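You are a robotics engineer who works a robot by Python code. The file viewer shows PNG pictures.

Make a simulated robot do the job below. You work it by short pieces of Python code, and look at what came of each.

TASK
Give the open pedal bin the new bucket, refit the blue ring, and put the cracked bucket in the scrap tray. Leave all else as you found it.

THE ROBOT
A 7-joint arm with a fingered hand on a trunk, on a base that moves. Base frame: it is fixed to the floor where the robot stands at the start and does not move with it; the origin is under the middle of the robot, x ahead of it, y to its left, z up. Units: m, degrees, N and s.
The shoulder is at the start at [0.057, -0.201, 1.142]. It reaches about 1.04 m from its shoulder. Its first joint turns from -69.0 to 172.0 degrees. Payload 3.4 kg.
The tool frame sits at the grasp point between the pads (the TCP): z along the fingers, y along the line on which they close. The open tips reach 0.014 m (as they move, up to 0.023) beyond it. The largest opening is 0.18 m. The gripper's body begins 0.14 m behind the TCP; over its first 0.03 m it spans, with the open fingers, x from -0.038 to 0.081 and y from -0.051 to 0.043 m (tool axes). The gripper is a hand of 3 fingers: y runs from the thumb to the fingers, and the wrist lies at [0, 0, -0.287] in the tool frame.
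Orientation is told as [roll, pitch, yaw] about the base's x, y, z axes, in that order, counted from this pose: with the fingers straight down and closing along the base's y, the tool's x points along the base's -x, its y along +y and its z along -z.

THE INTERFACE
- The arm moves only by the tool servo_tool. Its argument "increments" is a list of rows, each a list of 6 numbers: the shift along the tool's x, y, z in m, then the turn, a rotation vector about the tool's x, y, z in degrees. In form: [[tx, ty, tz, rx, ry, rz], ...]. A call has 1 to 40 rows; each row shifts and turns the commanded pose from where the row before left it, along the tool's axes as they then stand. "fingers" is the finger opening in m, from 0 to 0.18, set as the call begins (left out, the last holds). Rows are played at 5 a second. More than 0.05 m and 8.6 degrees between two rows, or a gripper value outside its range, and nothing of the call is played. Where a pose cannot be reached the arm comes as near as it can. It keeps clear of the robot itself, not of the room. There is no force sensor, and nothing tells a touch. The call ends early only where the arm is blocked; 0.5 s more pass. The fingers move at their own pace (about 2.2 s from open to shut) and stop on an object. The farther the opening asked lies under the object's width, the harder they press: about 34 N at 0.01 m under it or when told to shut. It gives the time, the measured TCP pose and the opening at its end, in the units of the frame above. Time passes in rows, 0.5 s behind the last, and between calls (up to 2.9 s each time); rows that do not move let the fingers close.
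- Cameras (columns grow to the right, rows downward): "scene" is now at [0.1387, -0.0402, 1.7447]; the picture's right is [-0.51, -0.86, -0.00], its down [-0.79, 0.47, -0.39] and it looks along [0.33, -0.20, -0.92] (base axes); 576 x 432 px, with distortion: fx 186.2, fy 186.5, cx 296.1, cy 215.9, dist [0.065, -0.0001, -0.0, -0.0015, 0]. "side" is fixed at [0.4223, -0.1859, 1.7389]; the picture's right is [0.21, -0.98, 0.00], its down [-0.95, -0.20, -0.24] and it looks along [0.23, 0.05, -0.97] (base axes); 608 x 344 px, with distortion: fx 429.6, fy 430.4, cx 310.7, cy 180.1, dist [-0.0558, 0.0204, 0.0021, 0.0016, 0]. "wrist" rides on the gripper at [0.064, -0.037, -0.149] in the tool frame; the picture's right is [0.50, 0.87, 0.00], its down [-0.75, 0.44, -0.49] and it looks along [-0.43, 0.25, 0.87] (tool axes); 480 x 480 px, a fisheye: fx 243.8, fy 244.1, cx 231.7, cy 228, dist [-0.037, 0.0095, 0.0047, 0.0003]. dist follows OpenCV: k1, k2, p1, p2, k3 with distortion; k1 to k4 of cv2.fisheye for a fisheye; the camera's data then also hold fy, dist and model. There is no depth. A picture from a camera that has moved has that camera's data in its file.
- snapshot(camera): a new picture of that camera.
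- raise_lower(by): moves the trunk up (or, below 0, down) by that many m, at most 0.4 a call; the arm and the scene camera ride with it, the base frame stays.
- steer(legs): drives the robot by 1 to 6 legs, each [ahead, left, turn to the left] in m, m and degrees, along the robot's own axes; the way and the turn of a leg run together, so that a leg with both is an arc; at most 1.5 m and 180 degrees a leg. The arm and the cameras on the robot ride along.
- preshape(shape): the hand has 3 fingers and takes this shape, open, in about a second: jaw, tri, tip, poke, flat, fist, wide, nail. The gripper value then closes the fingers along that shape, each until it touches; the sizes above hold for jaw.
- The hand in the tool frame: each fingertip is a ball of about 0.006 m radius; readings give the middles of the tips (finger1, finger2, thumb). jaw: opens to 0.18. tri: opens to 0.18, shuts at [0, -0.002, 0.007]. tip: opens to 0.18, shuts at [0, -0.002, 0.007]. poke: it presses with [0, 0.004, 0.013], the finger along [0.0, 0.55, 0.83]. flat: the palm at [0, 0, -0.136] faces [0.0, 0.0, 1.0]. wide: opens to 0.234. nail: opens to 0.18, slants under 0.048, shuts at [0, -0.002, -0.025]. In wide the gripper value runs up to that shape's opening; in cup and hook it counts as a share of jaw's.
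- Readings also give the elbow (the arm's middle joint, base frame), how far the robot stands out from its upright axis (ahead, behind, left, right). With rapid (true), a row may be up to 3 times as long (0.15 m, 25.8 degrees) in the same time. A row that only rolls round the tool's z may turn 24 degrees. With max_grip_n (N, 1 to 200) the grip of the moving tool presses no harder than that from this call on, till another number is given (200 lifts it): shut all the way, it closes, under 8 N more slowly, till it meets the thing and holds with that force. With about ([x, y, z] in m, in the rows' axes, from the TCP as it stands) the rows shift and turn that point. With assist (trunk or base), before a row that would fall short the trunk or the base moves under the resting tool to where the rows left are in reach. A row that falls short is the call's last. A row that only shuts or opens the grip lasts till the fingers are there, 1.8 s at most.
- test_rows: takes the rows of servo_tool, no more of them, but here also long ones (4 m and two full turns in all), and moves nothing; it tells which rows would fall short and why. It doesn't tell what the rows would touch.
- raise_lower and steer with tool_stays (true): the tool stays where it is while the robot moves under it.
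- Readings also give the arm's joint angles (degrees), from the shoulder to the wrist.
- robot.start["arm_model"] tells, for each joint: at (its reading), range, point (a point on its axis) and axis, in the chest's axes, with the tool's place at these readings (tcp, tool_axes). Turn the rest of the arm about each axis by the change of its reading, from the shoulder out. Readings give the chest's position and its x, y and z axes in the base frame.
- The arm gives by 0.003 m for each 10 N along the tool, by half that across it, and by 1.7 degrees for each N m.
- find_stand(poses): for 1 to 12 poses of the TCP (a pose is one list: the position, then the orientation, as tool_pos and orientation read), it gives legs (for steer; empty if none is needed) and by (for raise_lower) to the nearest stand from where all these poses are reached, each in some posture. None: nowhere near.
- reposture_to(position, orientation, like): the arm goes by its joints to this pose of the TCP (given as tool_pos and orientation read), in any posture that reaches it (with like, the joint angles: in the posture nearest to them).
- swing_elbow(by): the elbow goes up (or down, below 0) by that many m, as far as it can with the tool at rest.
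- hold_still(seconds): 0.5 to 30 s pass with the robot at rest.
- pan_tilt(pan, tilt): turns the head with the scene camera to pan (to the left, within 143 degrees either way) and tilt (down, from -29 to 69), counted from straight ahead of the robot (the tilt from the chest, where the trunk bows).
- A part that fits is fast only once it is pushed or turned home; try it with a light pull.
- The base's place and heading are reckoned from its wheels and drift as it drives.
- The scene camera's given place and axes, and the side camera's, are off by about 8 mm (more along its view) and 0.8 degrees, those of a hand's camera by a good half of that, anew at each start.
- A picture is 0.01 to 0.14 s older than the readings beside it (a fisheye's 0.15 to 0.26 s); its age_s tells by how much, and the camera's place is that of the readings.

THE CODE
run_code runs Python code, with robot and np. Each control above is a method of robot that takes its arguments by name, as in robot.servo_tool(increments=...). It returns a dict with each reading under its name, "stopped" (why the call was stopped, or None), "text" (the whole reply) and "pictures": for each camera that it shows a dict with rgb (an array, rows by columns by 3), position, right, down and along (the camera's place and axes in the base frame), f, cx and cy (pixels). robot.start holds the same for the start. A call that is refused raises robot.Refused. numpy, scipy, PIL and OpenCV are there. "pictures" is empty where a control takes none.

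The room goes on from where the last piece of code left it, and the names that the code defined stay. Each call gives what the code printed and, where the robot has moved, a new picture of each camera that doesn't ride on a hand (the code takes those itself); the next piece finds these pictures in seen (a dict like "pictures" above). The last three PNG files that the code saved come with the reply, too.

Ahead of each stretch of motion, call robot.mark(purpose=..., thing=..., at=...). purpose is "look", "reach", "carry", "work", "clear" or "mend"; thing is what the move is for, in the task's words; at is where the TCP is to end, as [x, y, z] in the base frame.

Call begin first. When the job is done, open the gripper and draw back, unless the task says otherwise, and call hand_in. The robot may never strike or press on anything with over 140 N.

Request:
begin()

```text
The code runs in /workdir/runs/start0.
t: 0.0
tool_pos: [0.3913, -0.2094, 0.9864]
orientation: [0.0, 0.0, 0.0]
width: 0.1798
shape: jaw
fingertips: [[0.0832, 0.0481, 0.0064], [-0.083, 0.0477, 0.0072], [-0.0006, -0.0965, 0.0064]]
joint angles: [87.1, 56.9, -55.0, 122.2, -80.3, 115.4, 155.7]
elbow: [0.2878, -0.5111, 1.1203]
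trunk travel left (down, up): [-0.25, 0.292]
robot x, y, heading: [-0.0053, 0.0021, -0.0]
stands out: [0.505, 0.255, 0.235, 0.596]
chest position: [0.0404, -0.0063, 1.1439]
chest axes: [[0.9919, 0.0006, -0.1267], [0.0, 1.0, 0.0047], [0.1267, -0.0047, 0.9919]]
head pan, tilt: [-30.8, 66.9]
at 0 s; pictures: scene, side
```

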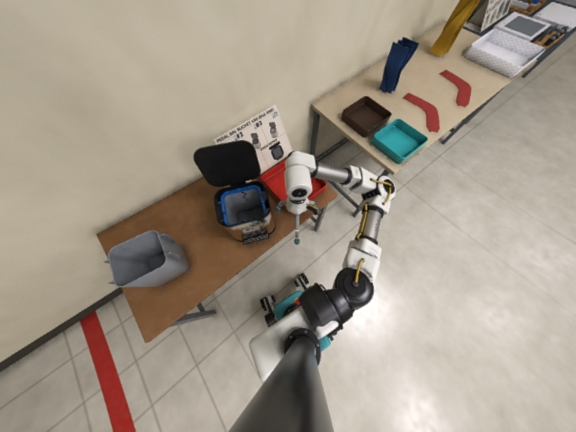

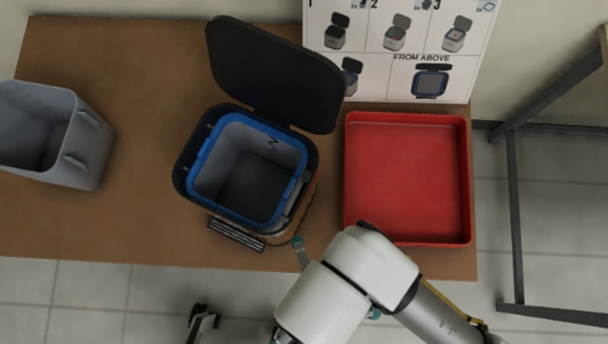

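```python
import cv2, json
from PIL import Image
print(robot.start.keys())
print(robot.start['arm_model'])
def save(p,name,scale=2,crop=None):
    im=p['rgb']
    if crop: im=im[crop[1]:crop[3],crop[0]:crop[2]]
    im=cv2.resize(im,None,fx=scale,fy=scale,interpolation=cv2.INTER_CUBIC)
    Image.fromarray(im).save(name)
S0=robot.start['pictures']
for k,v in S0.items(): print(k,{a:b for a,b in v.items() if a!='rgb'})
save(S0['side'],'side.png',3)
save(S0['scene'],'scene.png',5,(90,90,350,350))
w=robot.snapshot(camera='wrist')
print(w['text'])
W0=w['pictures']['wrist']
save(W0,'wrist.png',2)
```

```text
dict_keys(['stopped', 'text', 't', 'tool_pos', 'orientation', 'width', 'shape', 'fingertips', 'joint angles', 'elbow', 'trunk travel left (down, up)', 'robot x, y, heading', 'stands out', 'chest position', 'chest axes', 'head pan, tilt', 'pictures', 'arm_model'])
{'at': [87.08, 56.91, -55.04, 122.17, -80.28, 115.43, 155.69], 'range': [[-66.0, 170.0], [-23.0, 147.0], [-147.0, 147.0], [2.0, 144.0], [-164.0, 164.0], [-115.0, 115.0], [-172.0, 172.0]], 'point': [[0.0162, -0.1207, 0.0008], [0.0162, -0.1956, 0.0012], [0.0791, -0.2924, -0.0014], [0.2488, -0.5037, 0.0099], [0.3115, -0.4248, 0.0715], [0.3273, -0.1978, 0.1762], [0.3344, -0.1983, 0.1217]], 'axis': [[-0.0006, -1.0, 0.0047], [-0.0478, -0.0046, -0.9988], [0.5448, -0.8383, -0.0222], [-0.4405, -0.3086, 0.8431], [0.3139, 0.8268, 0.4667], [-0.9034, 0.4114, -0.1212], [0.1291, -0.0087, -0.9916]], 'slides': [False, False, False, False, False, False, False], 'tcp': [0.3644, -0.2003, -0.1086], 'tool_axes': [[-0.9916, -0.0002, -0.1291], [0.0009, 1.0, -0.0087], [0.1291, -0.0087, -0.9916]]}
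scene {'position': array([ 0.1387, -0.0402,  1.7447]), 'right': array([-0.5119, -0.859 , -0.0024]), 'down': array([-0.7914,  0.4728, -0.3875]), 'along': array([ 0.334 , -0.1964, -0.9219]), 'f': 186.2, 'cx': 296.1, 'cy': 215.9, 'fy': 186.5, 'dist': array([ 0.065 , -0.0001, -0.    , -0.0015,  0.    ]), 'model': 'radial', 'age_s': 0.016}
wrist {'position': array([ 0.3287, -0.2461,  1.136 ]), 'right': array([-0.4998,  0.8661,  0.001 ]), 'down': array([0.7545, 0.4349, 0.4914]), 'along': array([ 0.4253,  0.2464, -0.8709]), 'f': 243.8, 'cx': 231.7, 'cy': 228.0, 'fy': 244.1, 'dist': array([-0.037 ,  0.0095,  0.0047,  0.0003]), 'model': 'fisheye', 'age_s': 0.194}
side {'position': array([ 0.4223, -0.1859,  1.7389]), 'right': array([ 0.2069, -0.9784,  0.    ]), 'down': array([-0.9509, -0.2011, -0.2351]), 'along': array([ 0.23  ,  0.0486, -0.972 ]), 'f': 429.6, 'cx': 310.7, 'cy': 180.1, 'fy': 430.4, 'dist': array([-0.0558,  0.0204,  0.0021,  0.0016,  0.    ]), 'model': 'radial', 'age_s': 0.039}
taken
at 0 s; pictures: side.png, scene.png, wrist.png
```

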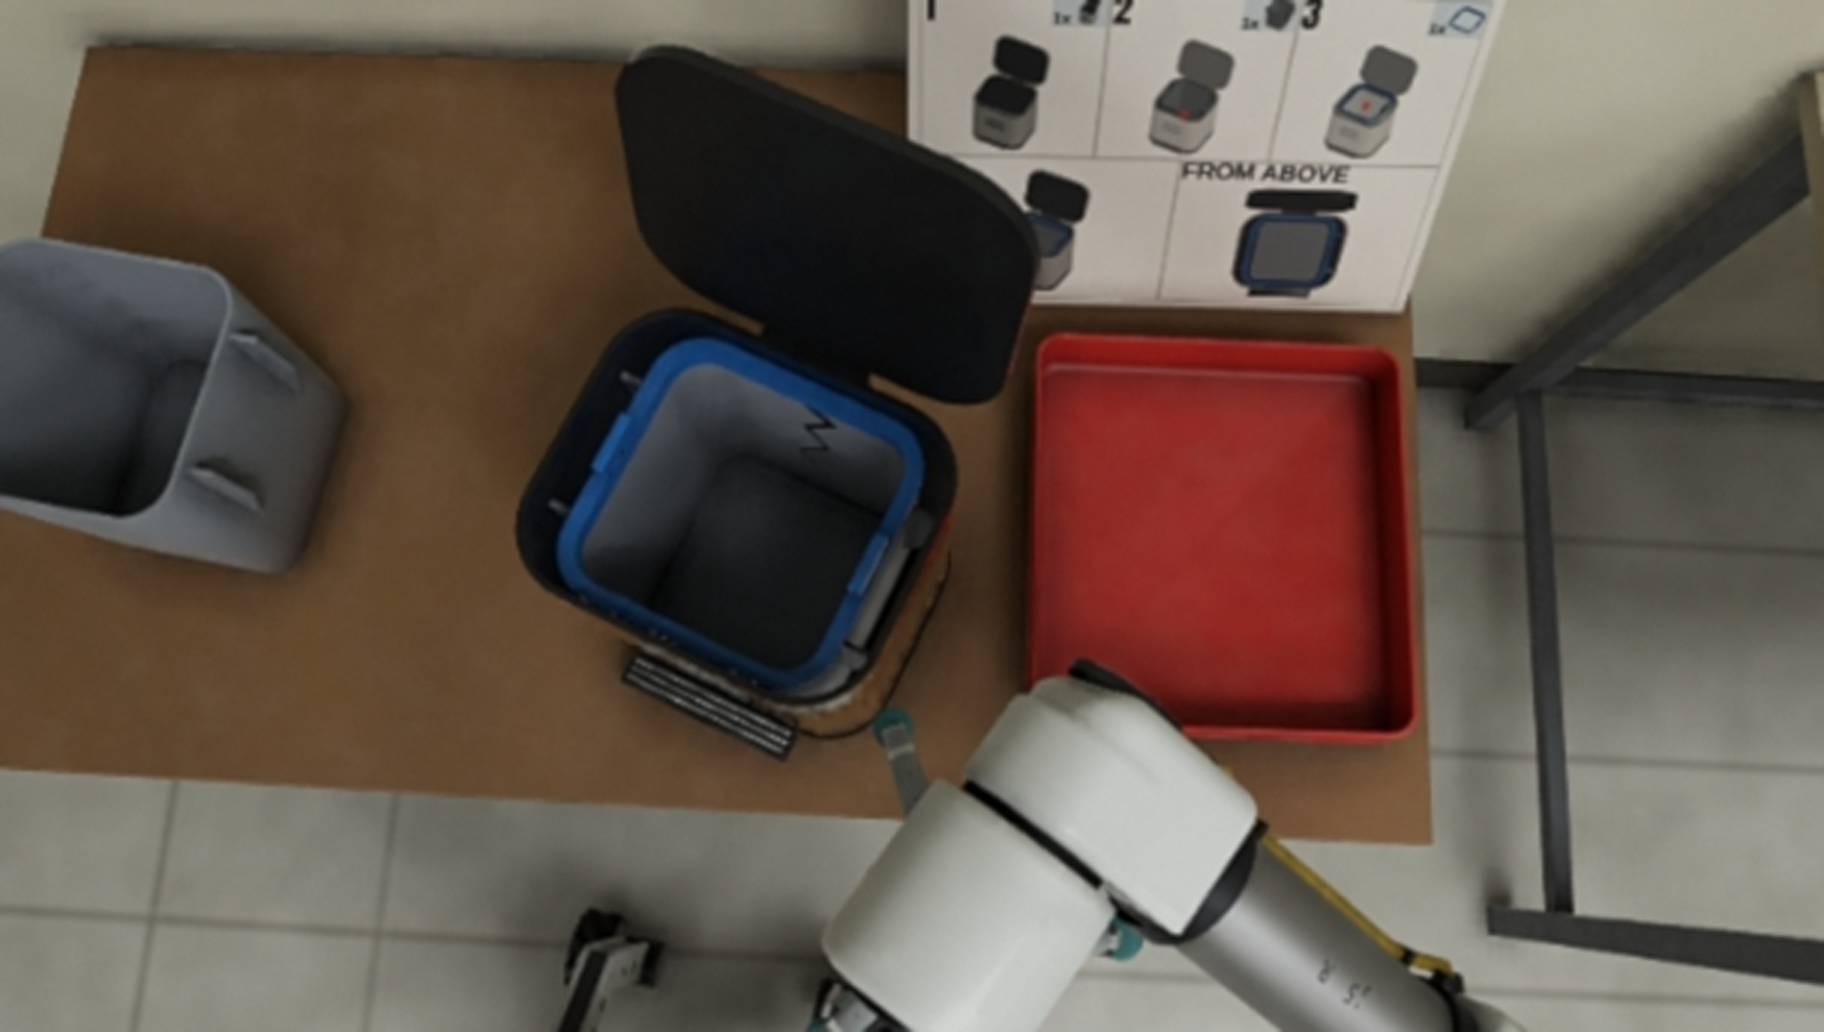

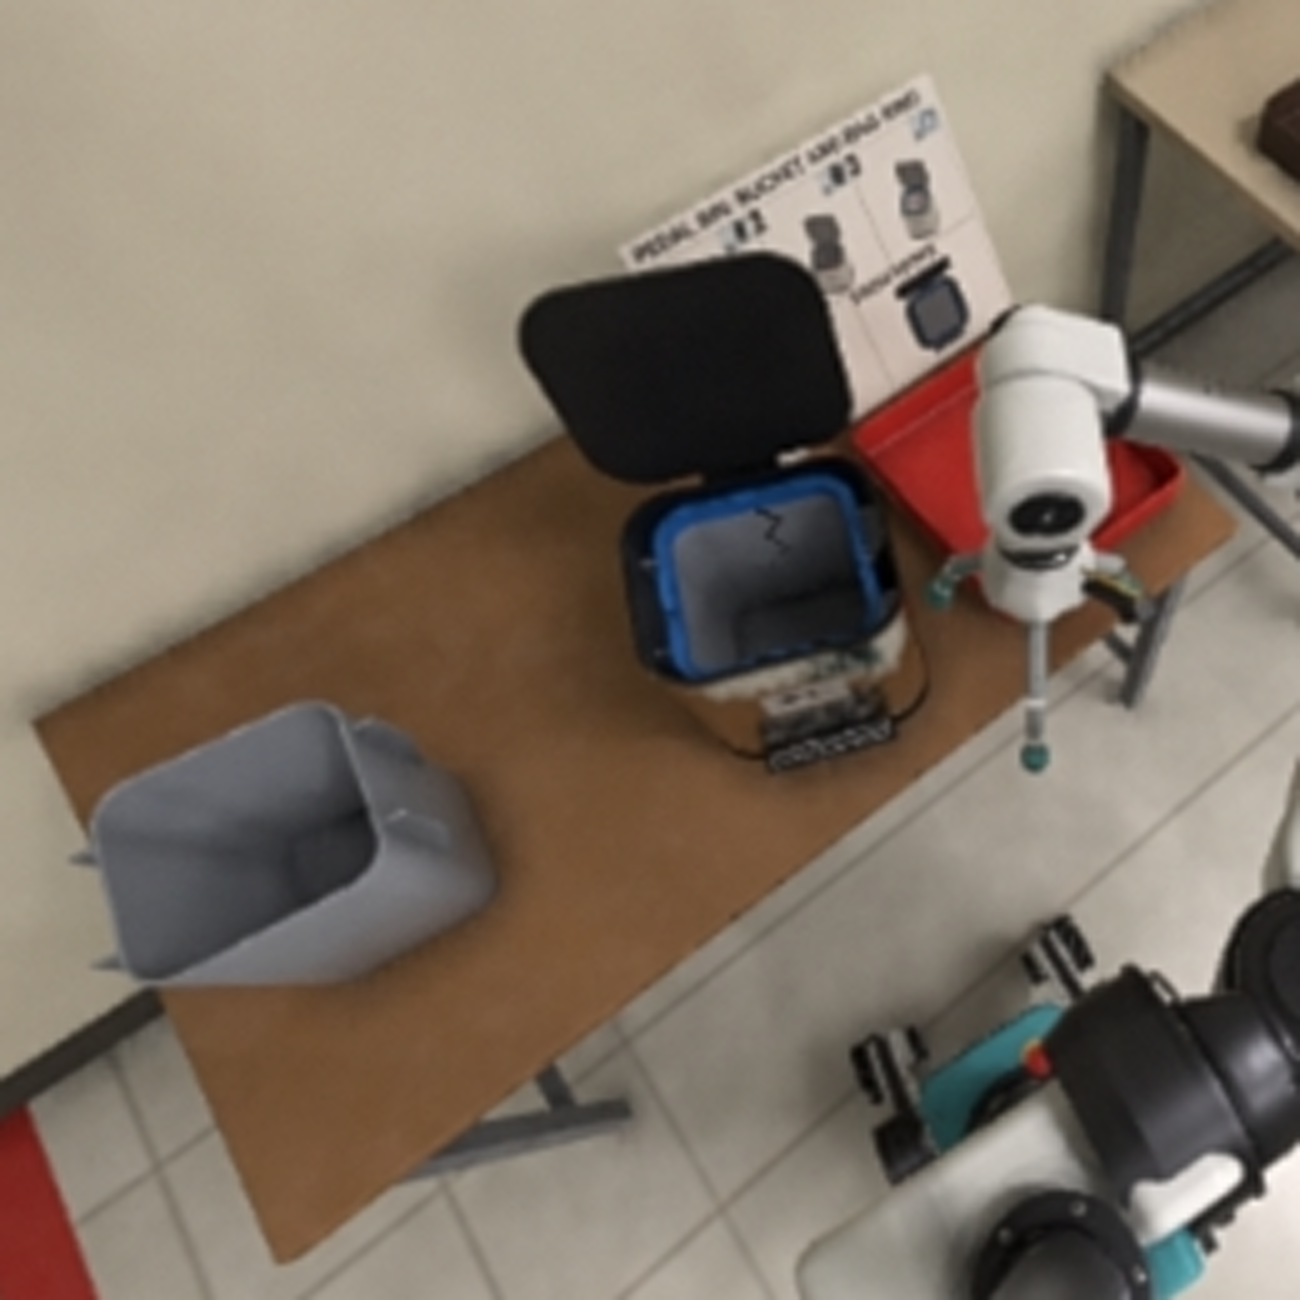

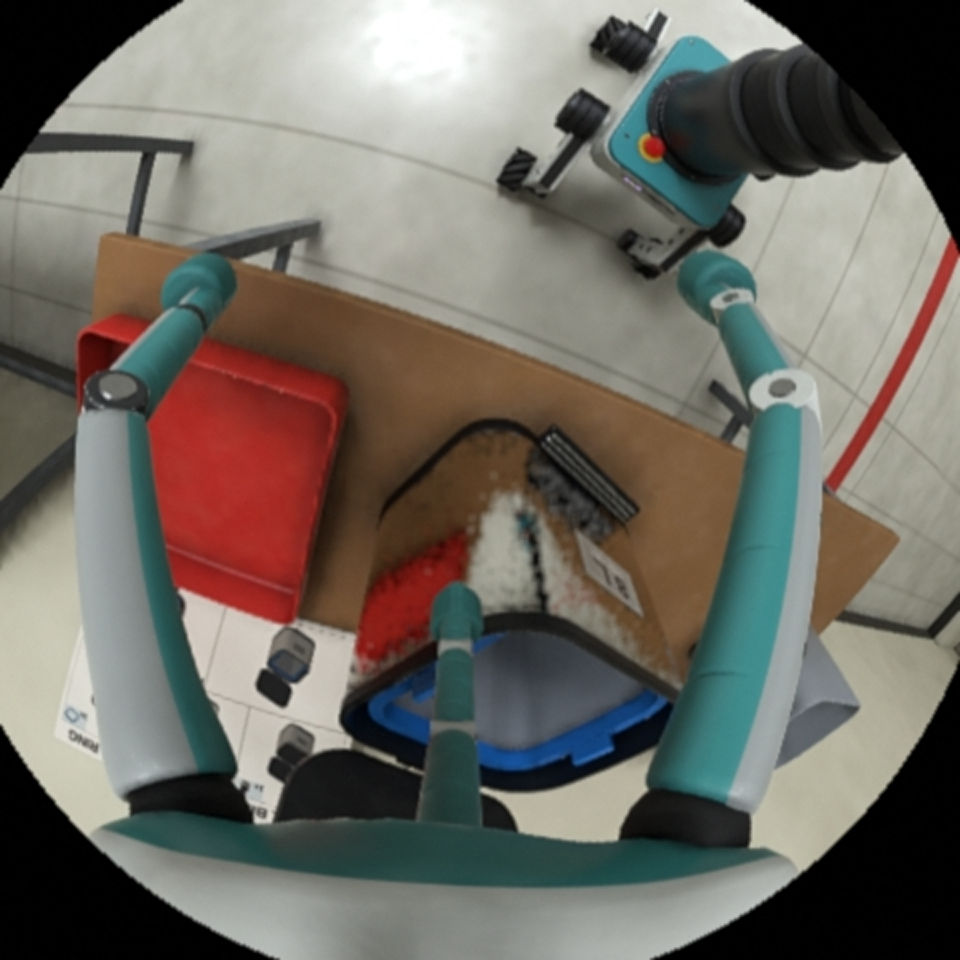

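```python
from scipy.spatial.transform import Rotation as Rot
from scipy.optimize import least_squares
np.set_printoptions(precision=4,suppress=True)
def Kof(p): return np.array([[p['f'],0,p['cx']],[0,p['fy'],p['cy']],[0,0,1.]])
def Rc(p): 
    R=np.array([p['right'],p['down'],p['along']]); u,s,vt=np.linalg.svd(R); return u@vt
def ray(p,uv):
    pt=np.array(uv,float).reshape(-1,1,2)
    if p['model']=='fisheye': n=cv2.fisheye.undistortPoints(pt,Kof(p),np.array(p['dist'][:4]))
    else: n=cv2.undistortPointsIter(pt,Kof(p),np.array(p['dist']),None,None,(3,100,1e-9))
    n=n.reshape(-1,2); d=np.c_[n,np.ones(len(n))]@Rc(p)
    d/=np.linalg.norm(d,axis=1)[:,None]
    return d[0] if np.ndim(uv)==1 else d
def proj(p,X):
    X=np.array(X,float); one=X.ndim==1
    c=(X.reshape(-1,3)-p['position'])@Rc(p).T
    if p['model']=='fisheye':
        r=np.hypot(c[:,0],c[:,1]); th=np.arctan2(r,c[:,2]); k=p['dist']
        td=th*(1+k[0]*th**2+k[1]*th**4+k[2]*th**6+k[3]*th**8)
        uv=np.c_[p['f']*td*c[:,0]/r+p['cx'],p['fy']*td*c[:,1]/r+p['cy']]
    else:
        uv=cv2.projectPoints(c,np.zeros(3),np.zeros(3),Kof(p),np.array(p['dist']))[0].reshape(-1,2)
    return uv[0] if one else uv
def onz(p,uv,z):
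    d=ray(p,uv)
    if d.ndim==1: return p['position']+d*(z-p['position'][2])/d[2]
    return p['position']+d*((z-p['position'][2])/d[:,2])[:,None]
def tri(*obs):
    A=np.zeros((3,3));b=np.zeros(3)
    for p,uv in obs:
        d=ray(p,uv);M=np.eye(3)-np.outer(d,d);A+=M;b+=M@p['position']
    X=np.linalg.solve(A,b)
    return X,[np.round(proj(p,X)-uv,1) for p,uv in obs]
def zoom(p,name,crop,scale,grid=10,pts=None,gamma=1.0,lines=None):
    x0,y0,x1,y1=crop
    im=p['rgb'][y0:y1,x0:x1]
    if gamma!=1: im=(255*(im/255.)**gamma).astype(np.uint8)
    im=cv2.resize(im,None,fx=scale,fy=scale,interpolation=cv2.INTER_CUBIC).copy()
    f=lambda u,v:(int(round((u-x0+.5)*scale-.5)),int(round((v-y0+.5)*scale-.5)))
    if grid:
        for u in range((x0//grid+1)*grid,x1,grid):
            cv2.line(im,(f(u,0)[0],0),(f(u,0)[0],8),(255,255,0),1); cv2.putText(im,str(u),(f(u,0)[0]-12,22),0,0.4,(255,255,0),1)
            for v in range((y0//grid+1)*grid,y1,grid): cv2.circle(im,f(u,v),1,(255,255,0),-1)
        for v in range((y0//grid+1)*grid,y1,grid):
            cv2.putText(im,str(v),(2,f(0,v)[1]+4),0,0.4,(255,255,0),1)
    if pts is not None:
        for u,v in pts: cv2.circle(im,f(u,v),3,(255,0,255),1)
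    if lines is not None:
        cols=[(255,0,255),(0,255,0),(255,128,0),(0,255,255),(255,255,255),(255,0,0)]
        for i,L in enumerate(lines):
            cv2.polylines(im,[np.array([f(u,v) for u,v in L],np.int32)],False,cols[i%6],1,cv2.LINE_AA)
    Image.fromarray(im).save(name)
zoom(S0['side'],'a.png',(160,85,330,260),7,gamma=0.6)
zoom(S0['side'],'b.png',(300,0,500,110),8,grid=0)
zoom(W0,'c.png',(150,200,400,410),5,gamma=0.7)
```

```text
at 0 s; pictures: a.png, b.png, c.png
```

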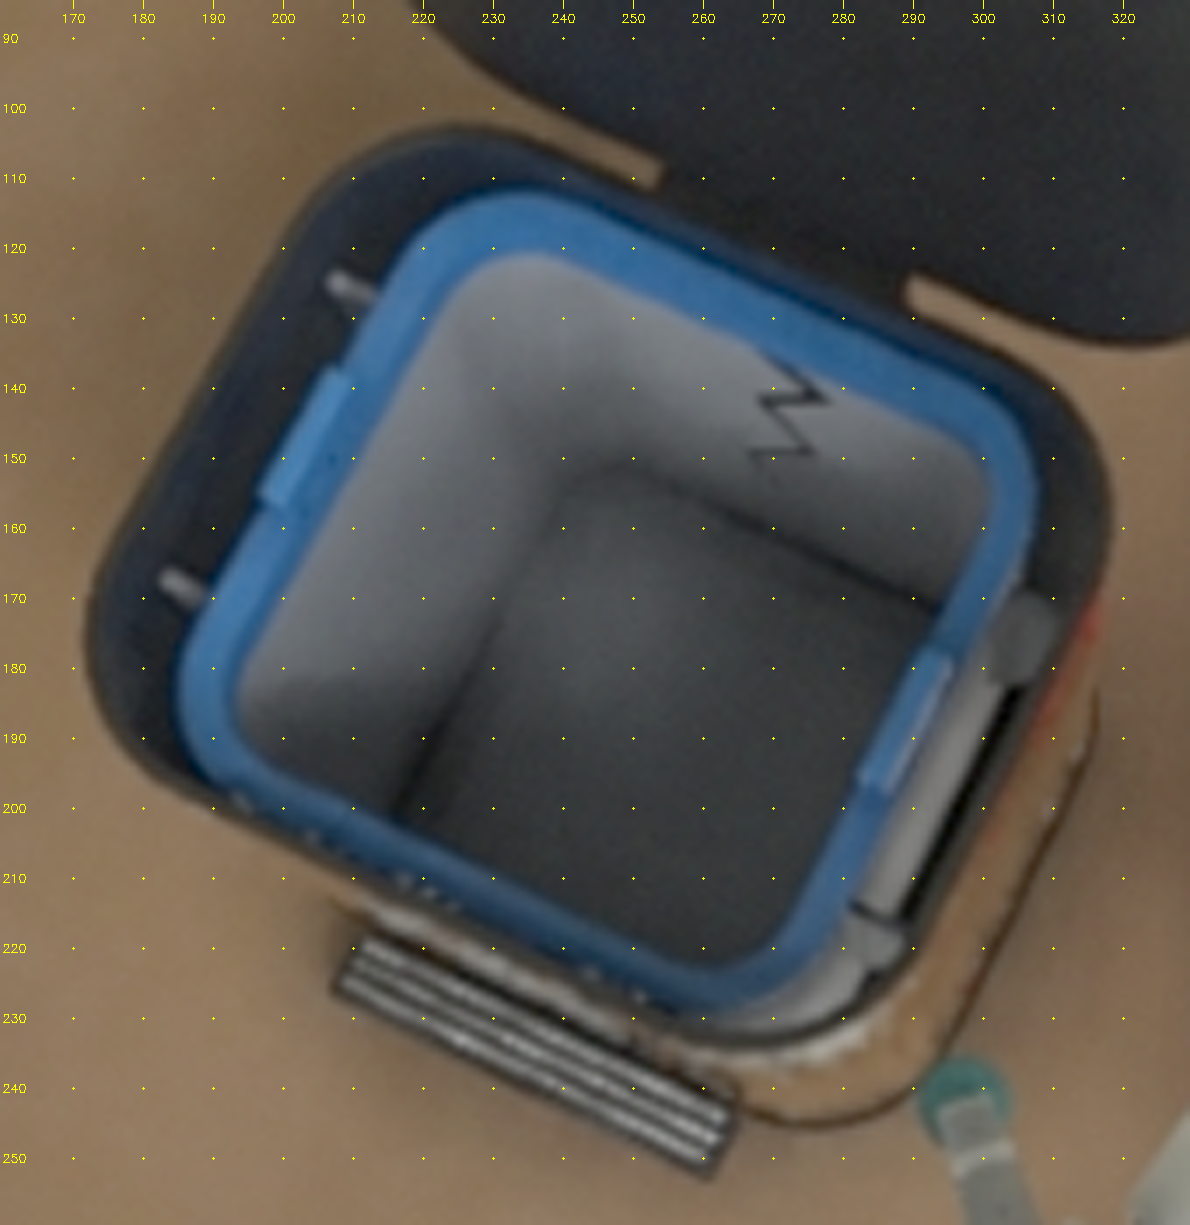

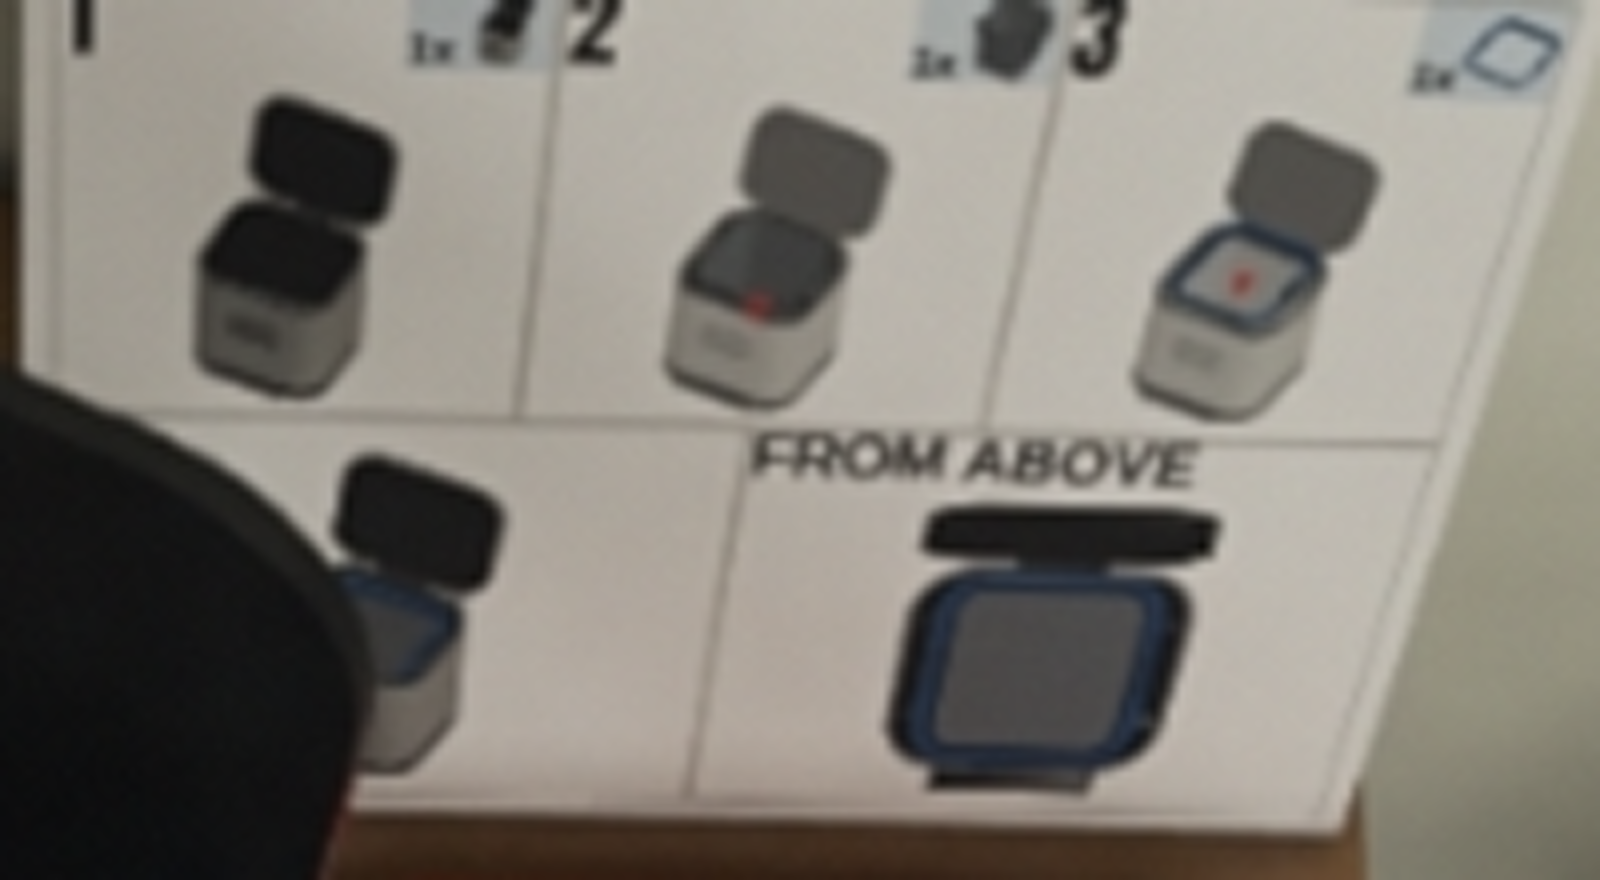

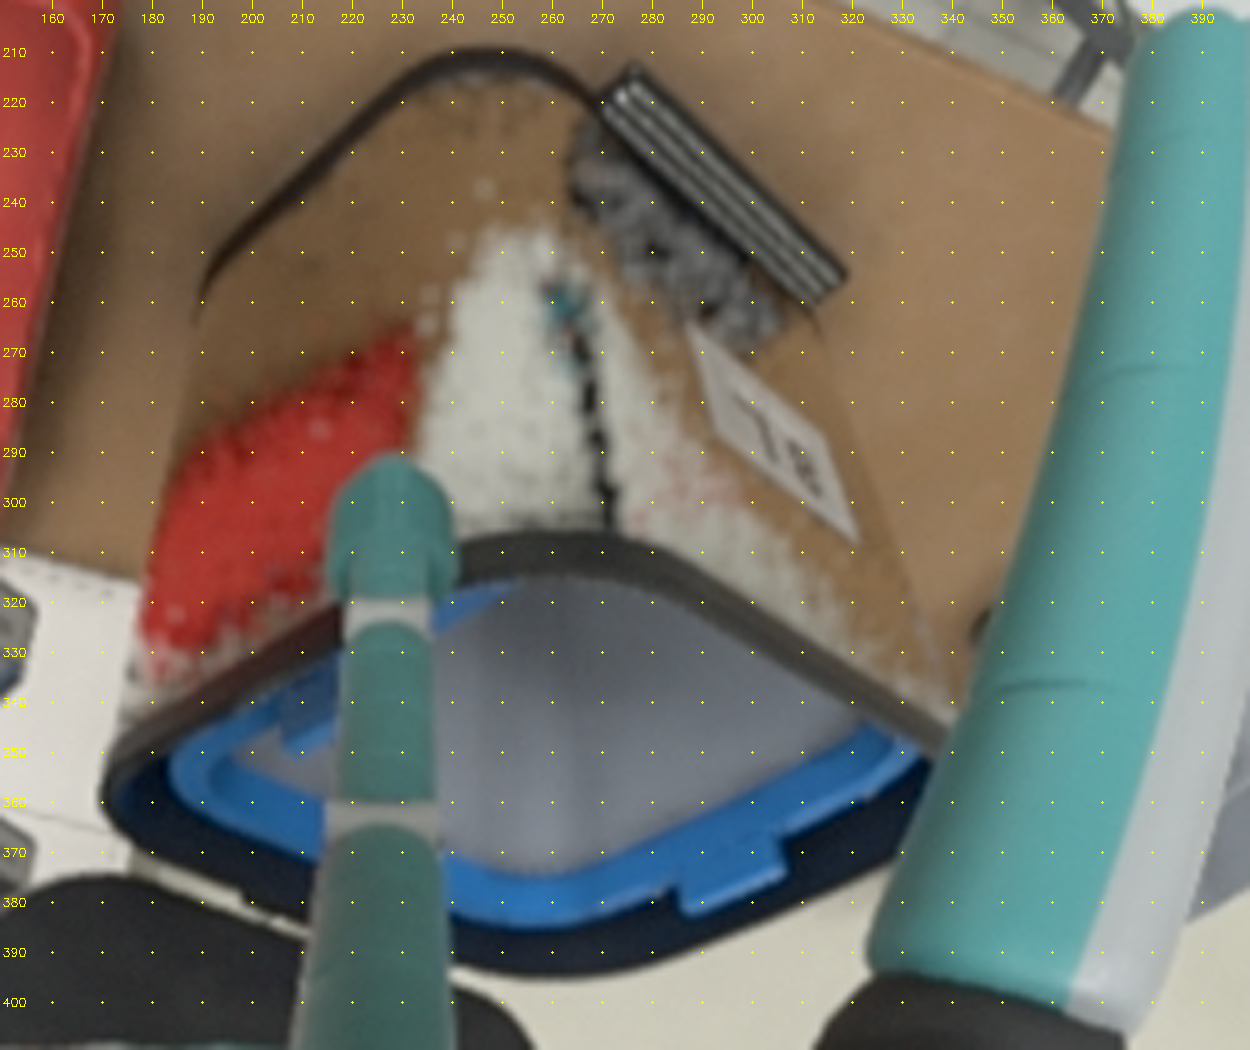

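```python
zoom(S0['scene'],'a.png',(190,135,300,250),10,gamma=0.7)
zoom(S0['scene'],'b.png',(95,215,205,300),11,gamma=0.8)
zoom(S0['side'],'c.png',(0,65,130,205),8,gamma=0.8)
```

```text
at 0 s; pictures: a.png, b.png, c.png
```

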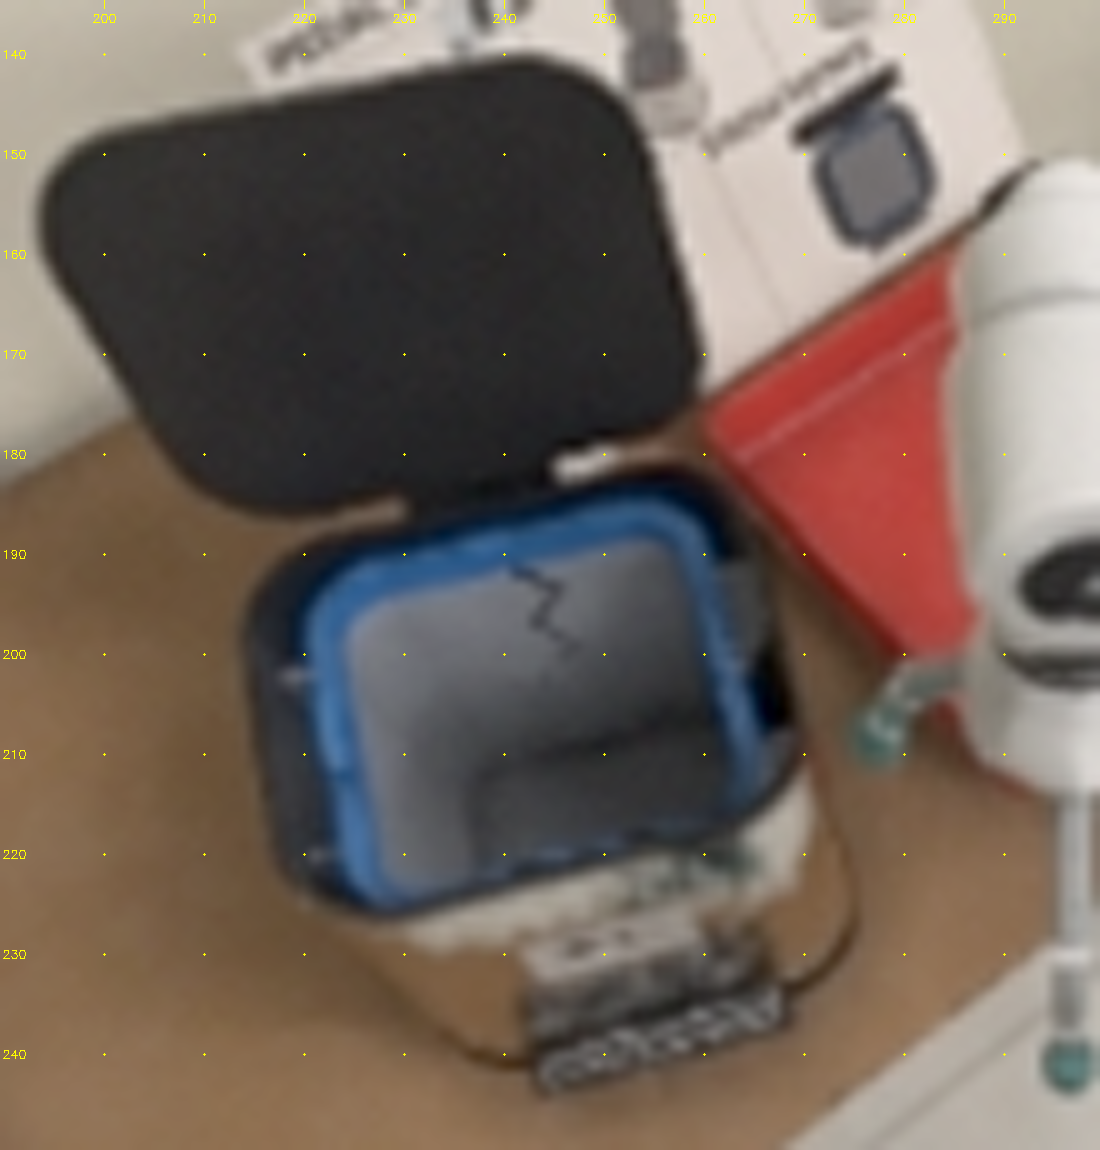

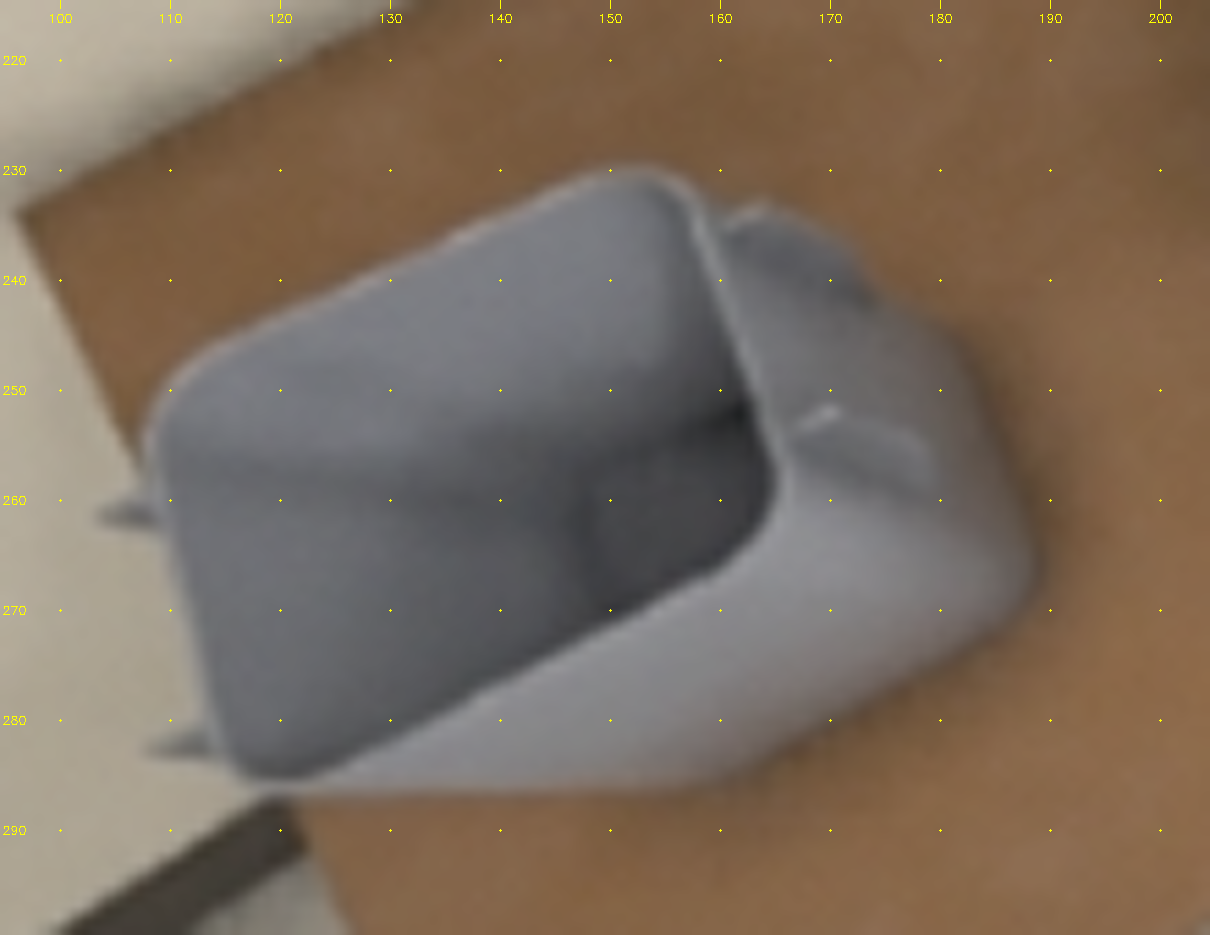

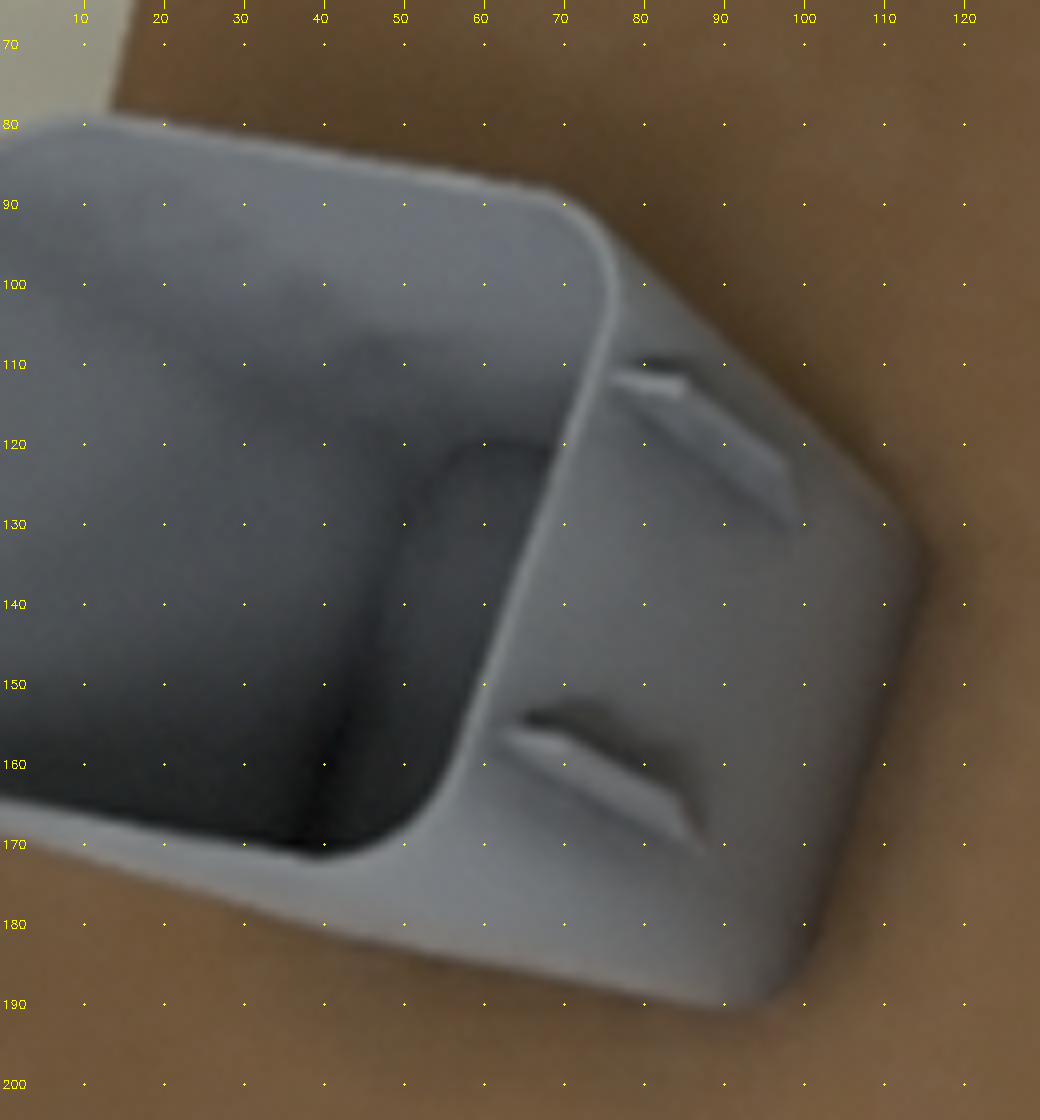

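```python
SC,SD=S0['scene'],S0['side']
C={'tabFL':[(SC,(96,234)),(SD,(29.3,15.5))],
'tabNR':[(SC,(337,195)),(SD,(477,281)),(W0,(52,116.5))],
'tabNL':[(SC,(146,342.7)),(W0,(450,269))],
'pedL':[(SD,(207,225.5)),(SC,(243.5,244)),(W0,(319.5,255))],
'pedR':[(SD,(261.3,253)),(SC,(269,237)),(W0,(276.3,212))],
'tabLback':[(SD,(207.5,137)),(W0,(288,382.5))],
'tabLfront':[(SD,(197,155)),(W0,(307,374.5))],
'tabRback':[(SD,(293.5,177.5)),(W0,(207.5,350))],
'hingeL':[(SD,(254.3,108)),(SC,(230,185))],
'hingeR':[(SD,(289,124)),(SC,(245,181))],
'crack':[(SD,(278,141.5)),(SC,(246,193.3))],
'rib1':[(SD,(85,112.5)),(SC,(164,233.3))],
'rib2':[(SD,(70,157)),(SC,(170.5,252))],
'oldrib1':[(SD,(207.5,125)),(SC,(218.5,202))],
'oldrib2':[(SD,(183.7,167.3)),(SC,(221,220))],
}
for k,v in C.items():
    X,r=tri(*v);print(k,X,r)
# fingertips check
def pose_R(o): return Rot.from_euler('xyz',o,degrees=True).as_matrix()@np.diag([-1,1,-1.])
st=robot.start
for t in st['fingertips']:
    X=np.array(st['tool_pos'])+pose_R(st['orientation'])@np.array(t)
    print(X,proj(SC,X),proj(SD,X),proj(W0,X))
zoom(W0,'a.png',(0,60,240,400),4,grid=20)
zoom(W0,'b.png',(240,60,480,400),4,grid=20)
zoom(SD,'c.png',(280,70,500,340),5,grid=20)
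```

```text
tabFL [0.9412 0.6932 0.7592] [array([-0.4, -0. ]), array([0.4, 0.4])]
tabNR [ 0.4996 -0.5628  0.7184] [array([ 1.7, -0.7]), array([-0.9,  3.5]), array([2.5, 6.1])]
tabNL [0.3152 0.6243 0.7074] [array([2.1, 2.7]), array([-1.7,  4. ])]
pedL [0.5054 0.0824 0.7152] [array([ 1.6, -0.4]), array([0.5, 1.8]), array([-1.3,  3.7])]
pedR [ 0.4716 -0.0598  0.7038] [array([ 2., -1.]), array([0.8, 1.6]), array([-0. ,  4.2])]
tabLback [0.6537 0.0665 0.949 ] [array([ 1.1, -0.6]), array([ 1.3, -0.2])]
tabLfront [0.6137 0.0774 0.9493] [array([ 0.7, -0.4]), array([ 0.9, -0.2])]
tabRback [ 0.6099 -0.1179  0.9472] [array([ 2.6, -0.5]), array([3.5, 0.3])]
hingeL [ 0.7193 -0.0138  0.9727] [array([0.7, 0.7]), array([-0.4, -0.1])]
hingeR [ 0.7008 -0.0855  0.9755] [array([0.2, 0.2]), array([-0.1, -0. ])]
crack [ 0.686  -0.0623  0.9002] [array([0.4, 0.4]), array([-0.2, -0. ])]
rib1 [0.6517 0.3245 0.948 ] [array([0.6, 0.5]), array([-0.4, -0. ])]
rib2 [0.5582 0.3258 0.9444] [array([0.3, 0.3]), array([-0.2, -0. ])]
oldrib1 [0.6717 0.0695 0.9584] [array([1. , 0.9]), array([-0.6, -0.1])]
oldrib2 [0.5816 0.0935 0.9559] [array([0.5, 0.5]), array([-0.3, -0. ])]
[ 0.3081 -0.1613  0.98  ] [300.6454 240.8594] [282.2483 349.4209] [351.3206 148.7194]
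[ 0.4743 -0.1617  0.9792] [281.5822 210.039 ] [303.3329 251.2371] [231.8849 302.6749]
[ 0.3919 -0.3059  0.98  ] [318.3385 209.3149] [376.3167 316.9866] [112.0986 149.1738]
at 0 s; pictures: a.png, b.png, c.png
```

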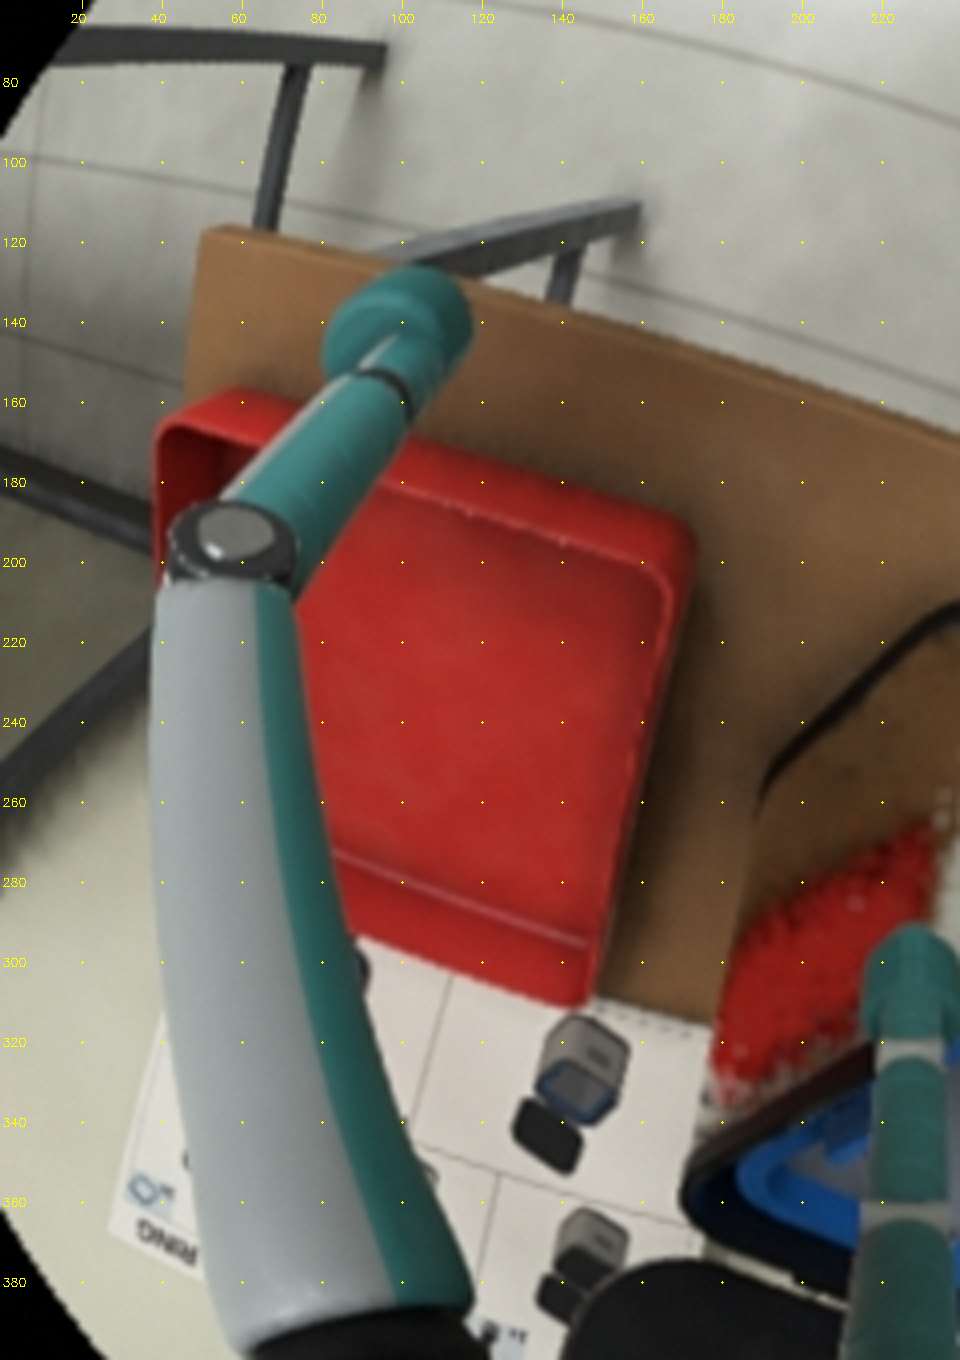

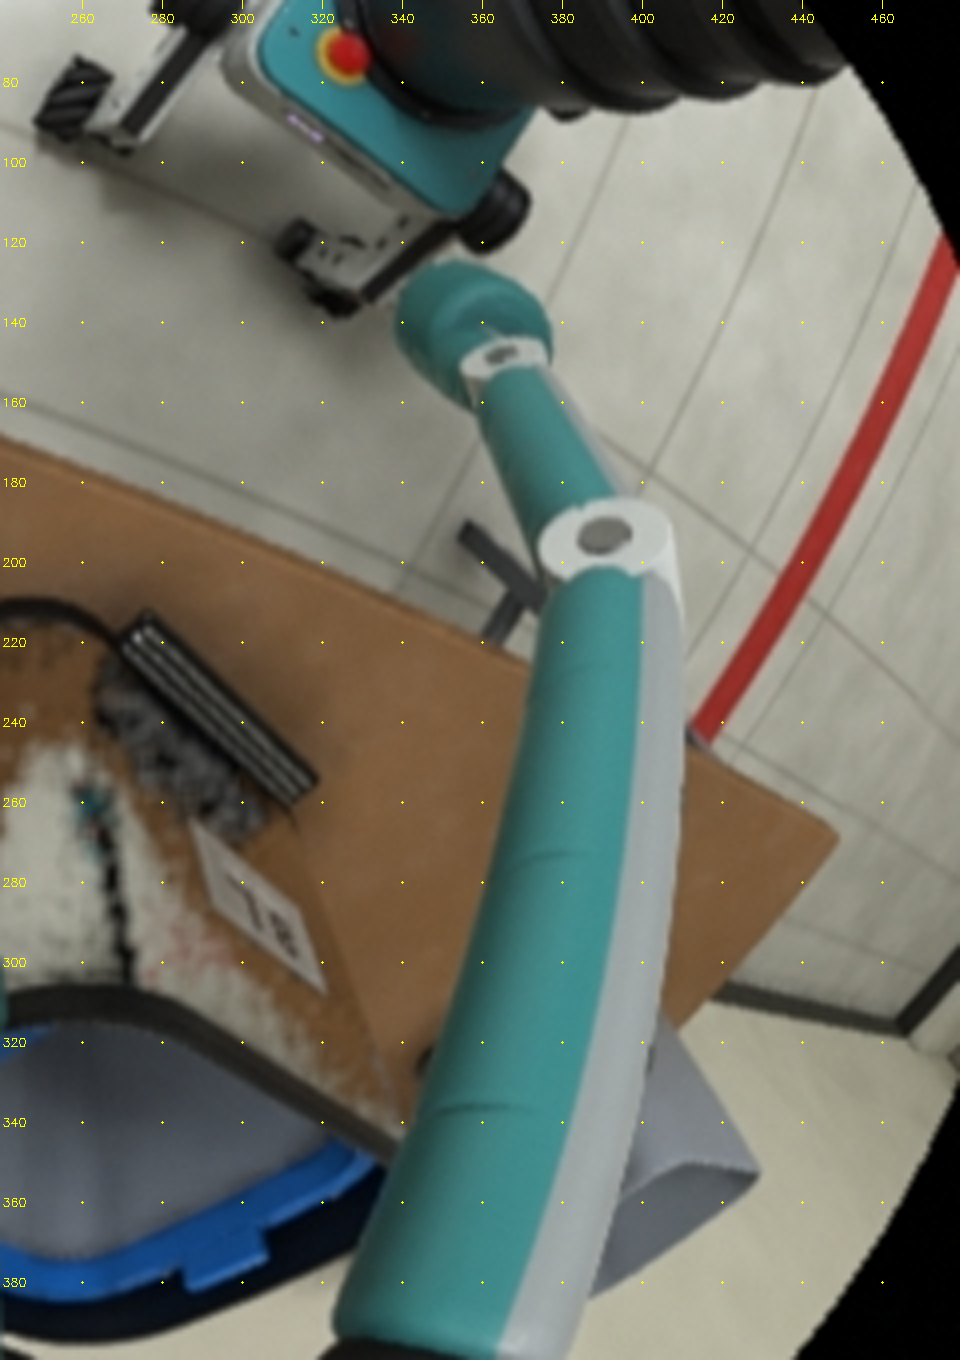

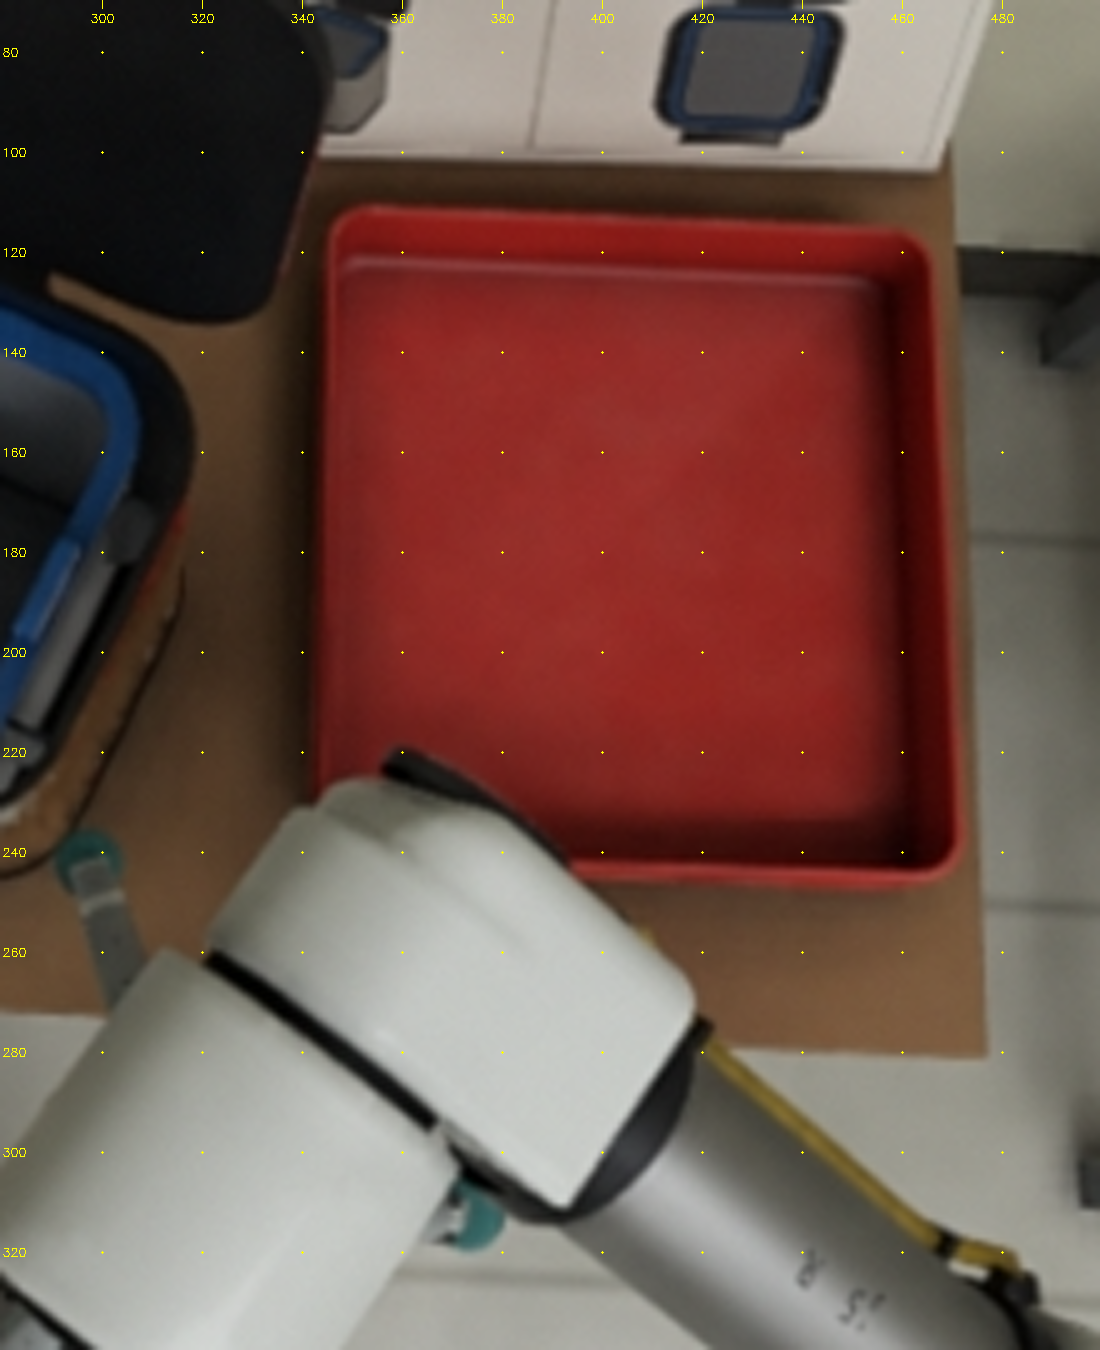

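```python
zoom(SC,'a.png',(255,140,375,250),9)
zoom(SC,'b.png',(130,270,330,360),7)
zoom(SD,'c.png',(0,200,320,344),5,grid=20)
```

```text
at 0 s; pictures: a.png, b.png, c.png
```

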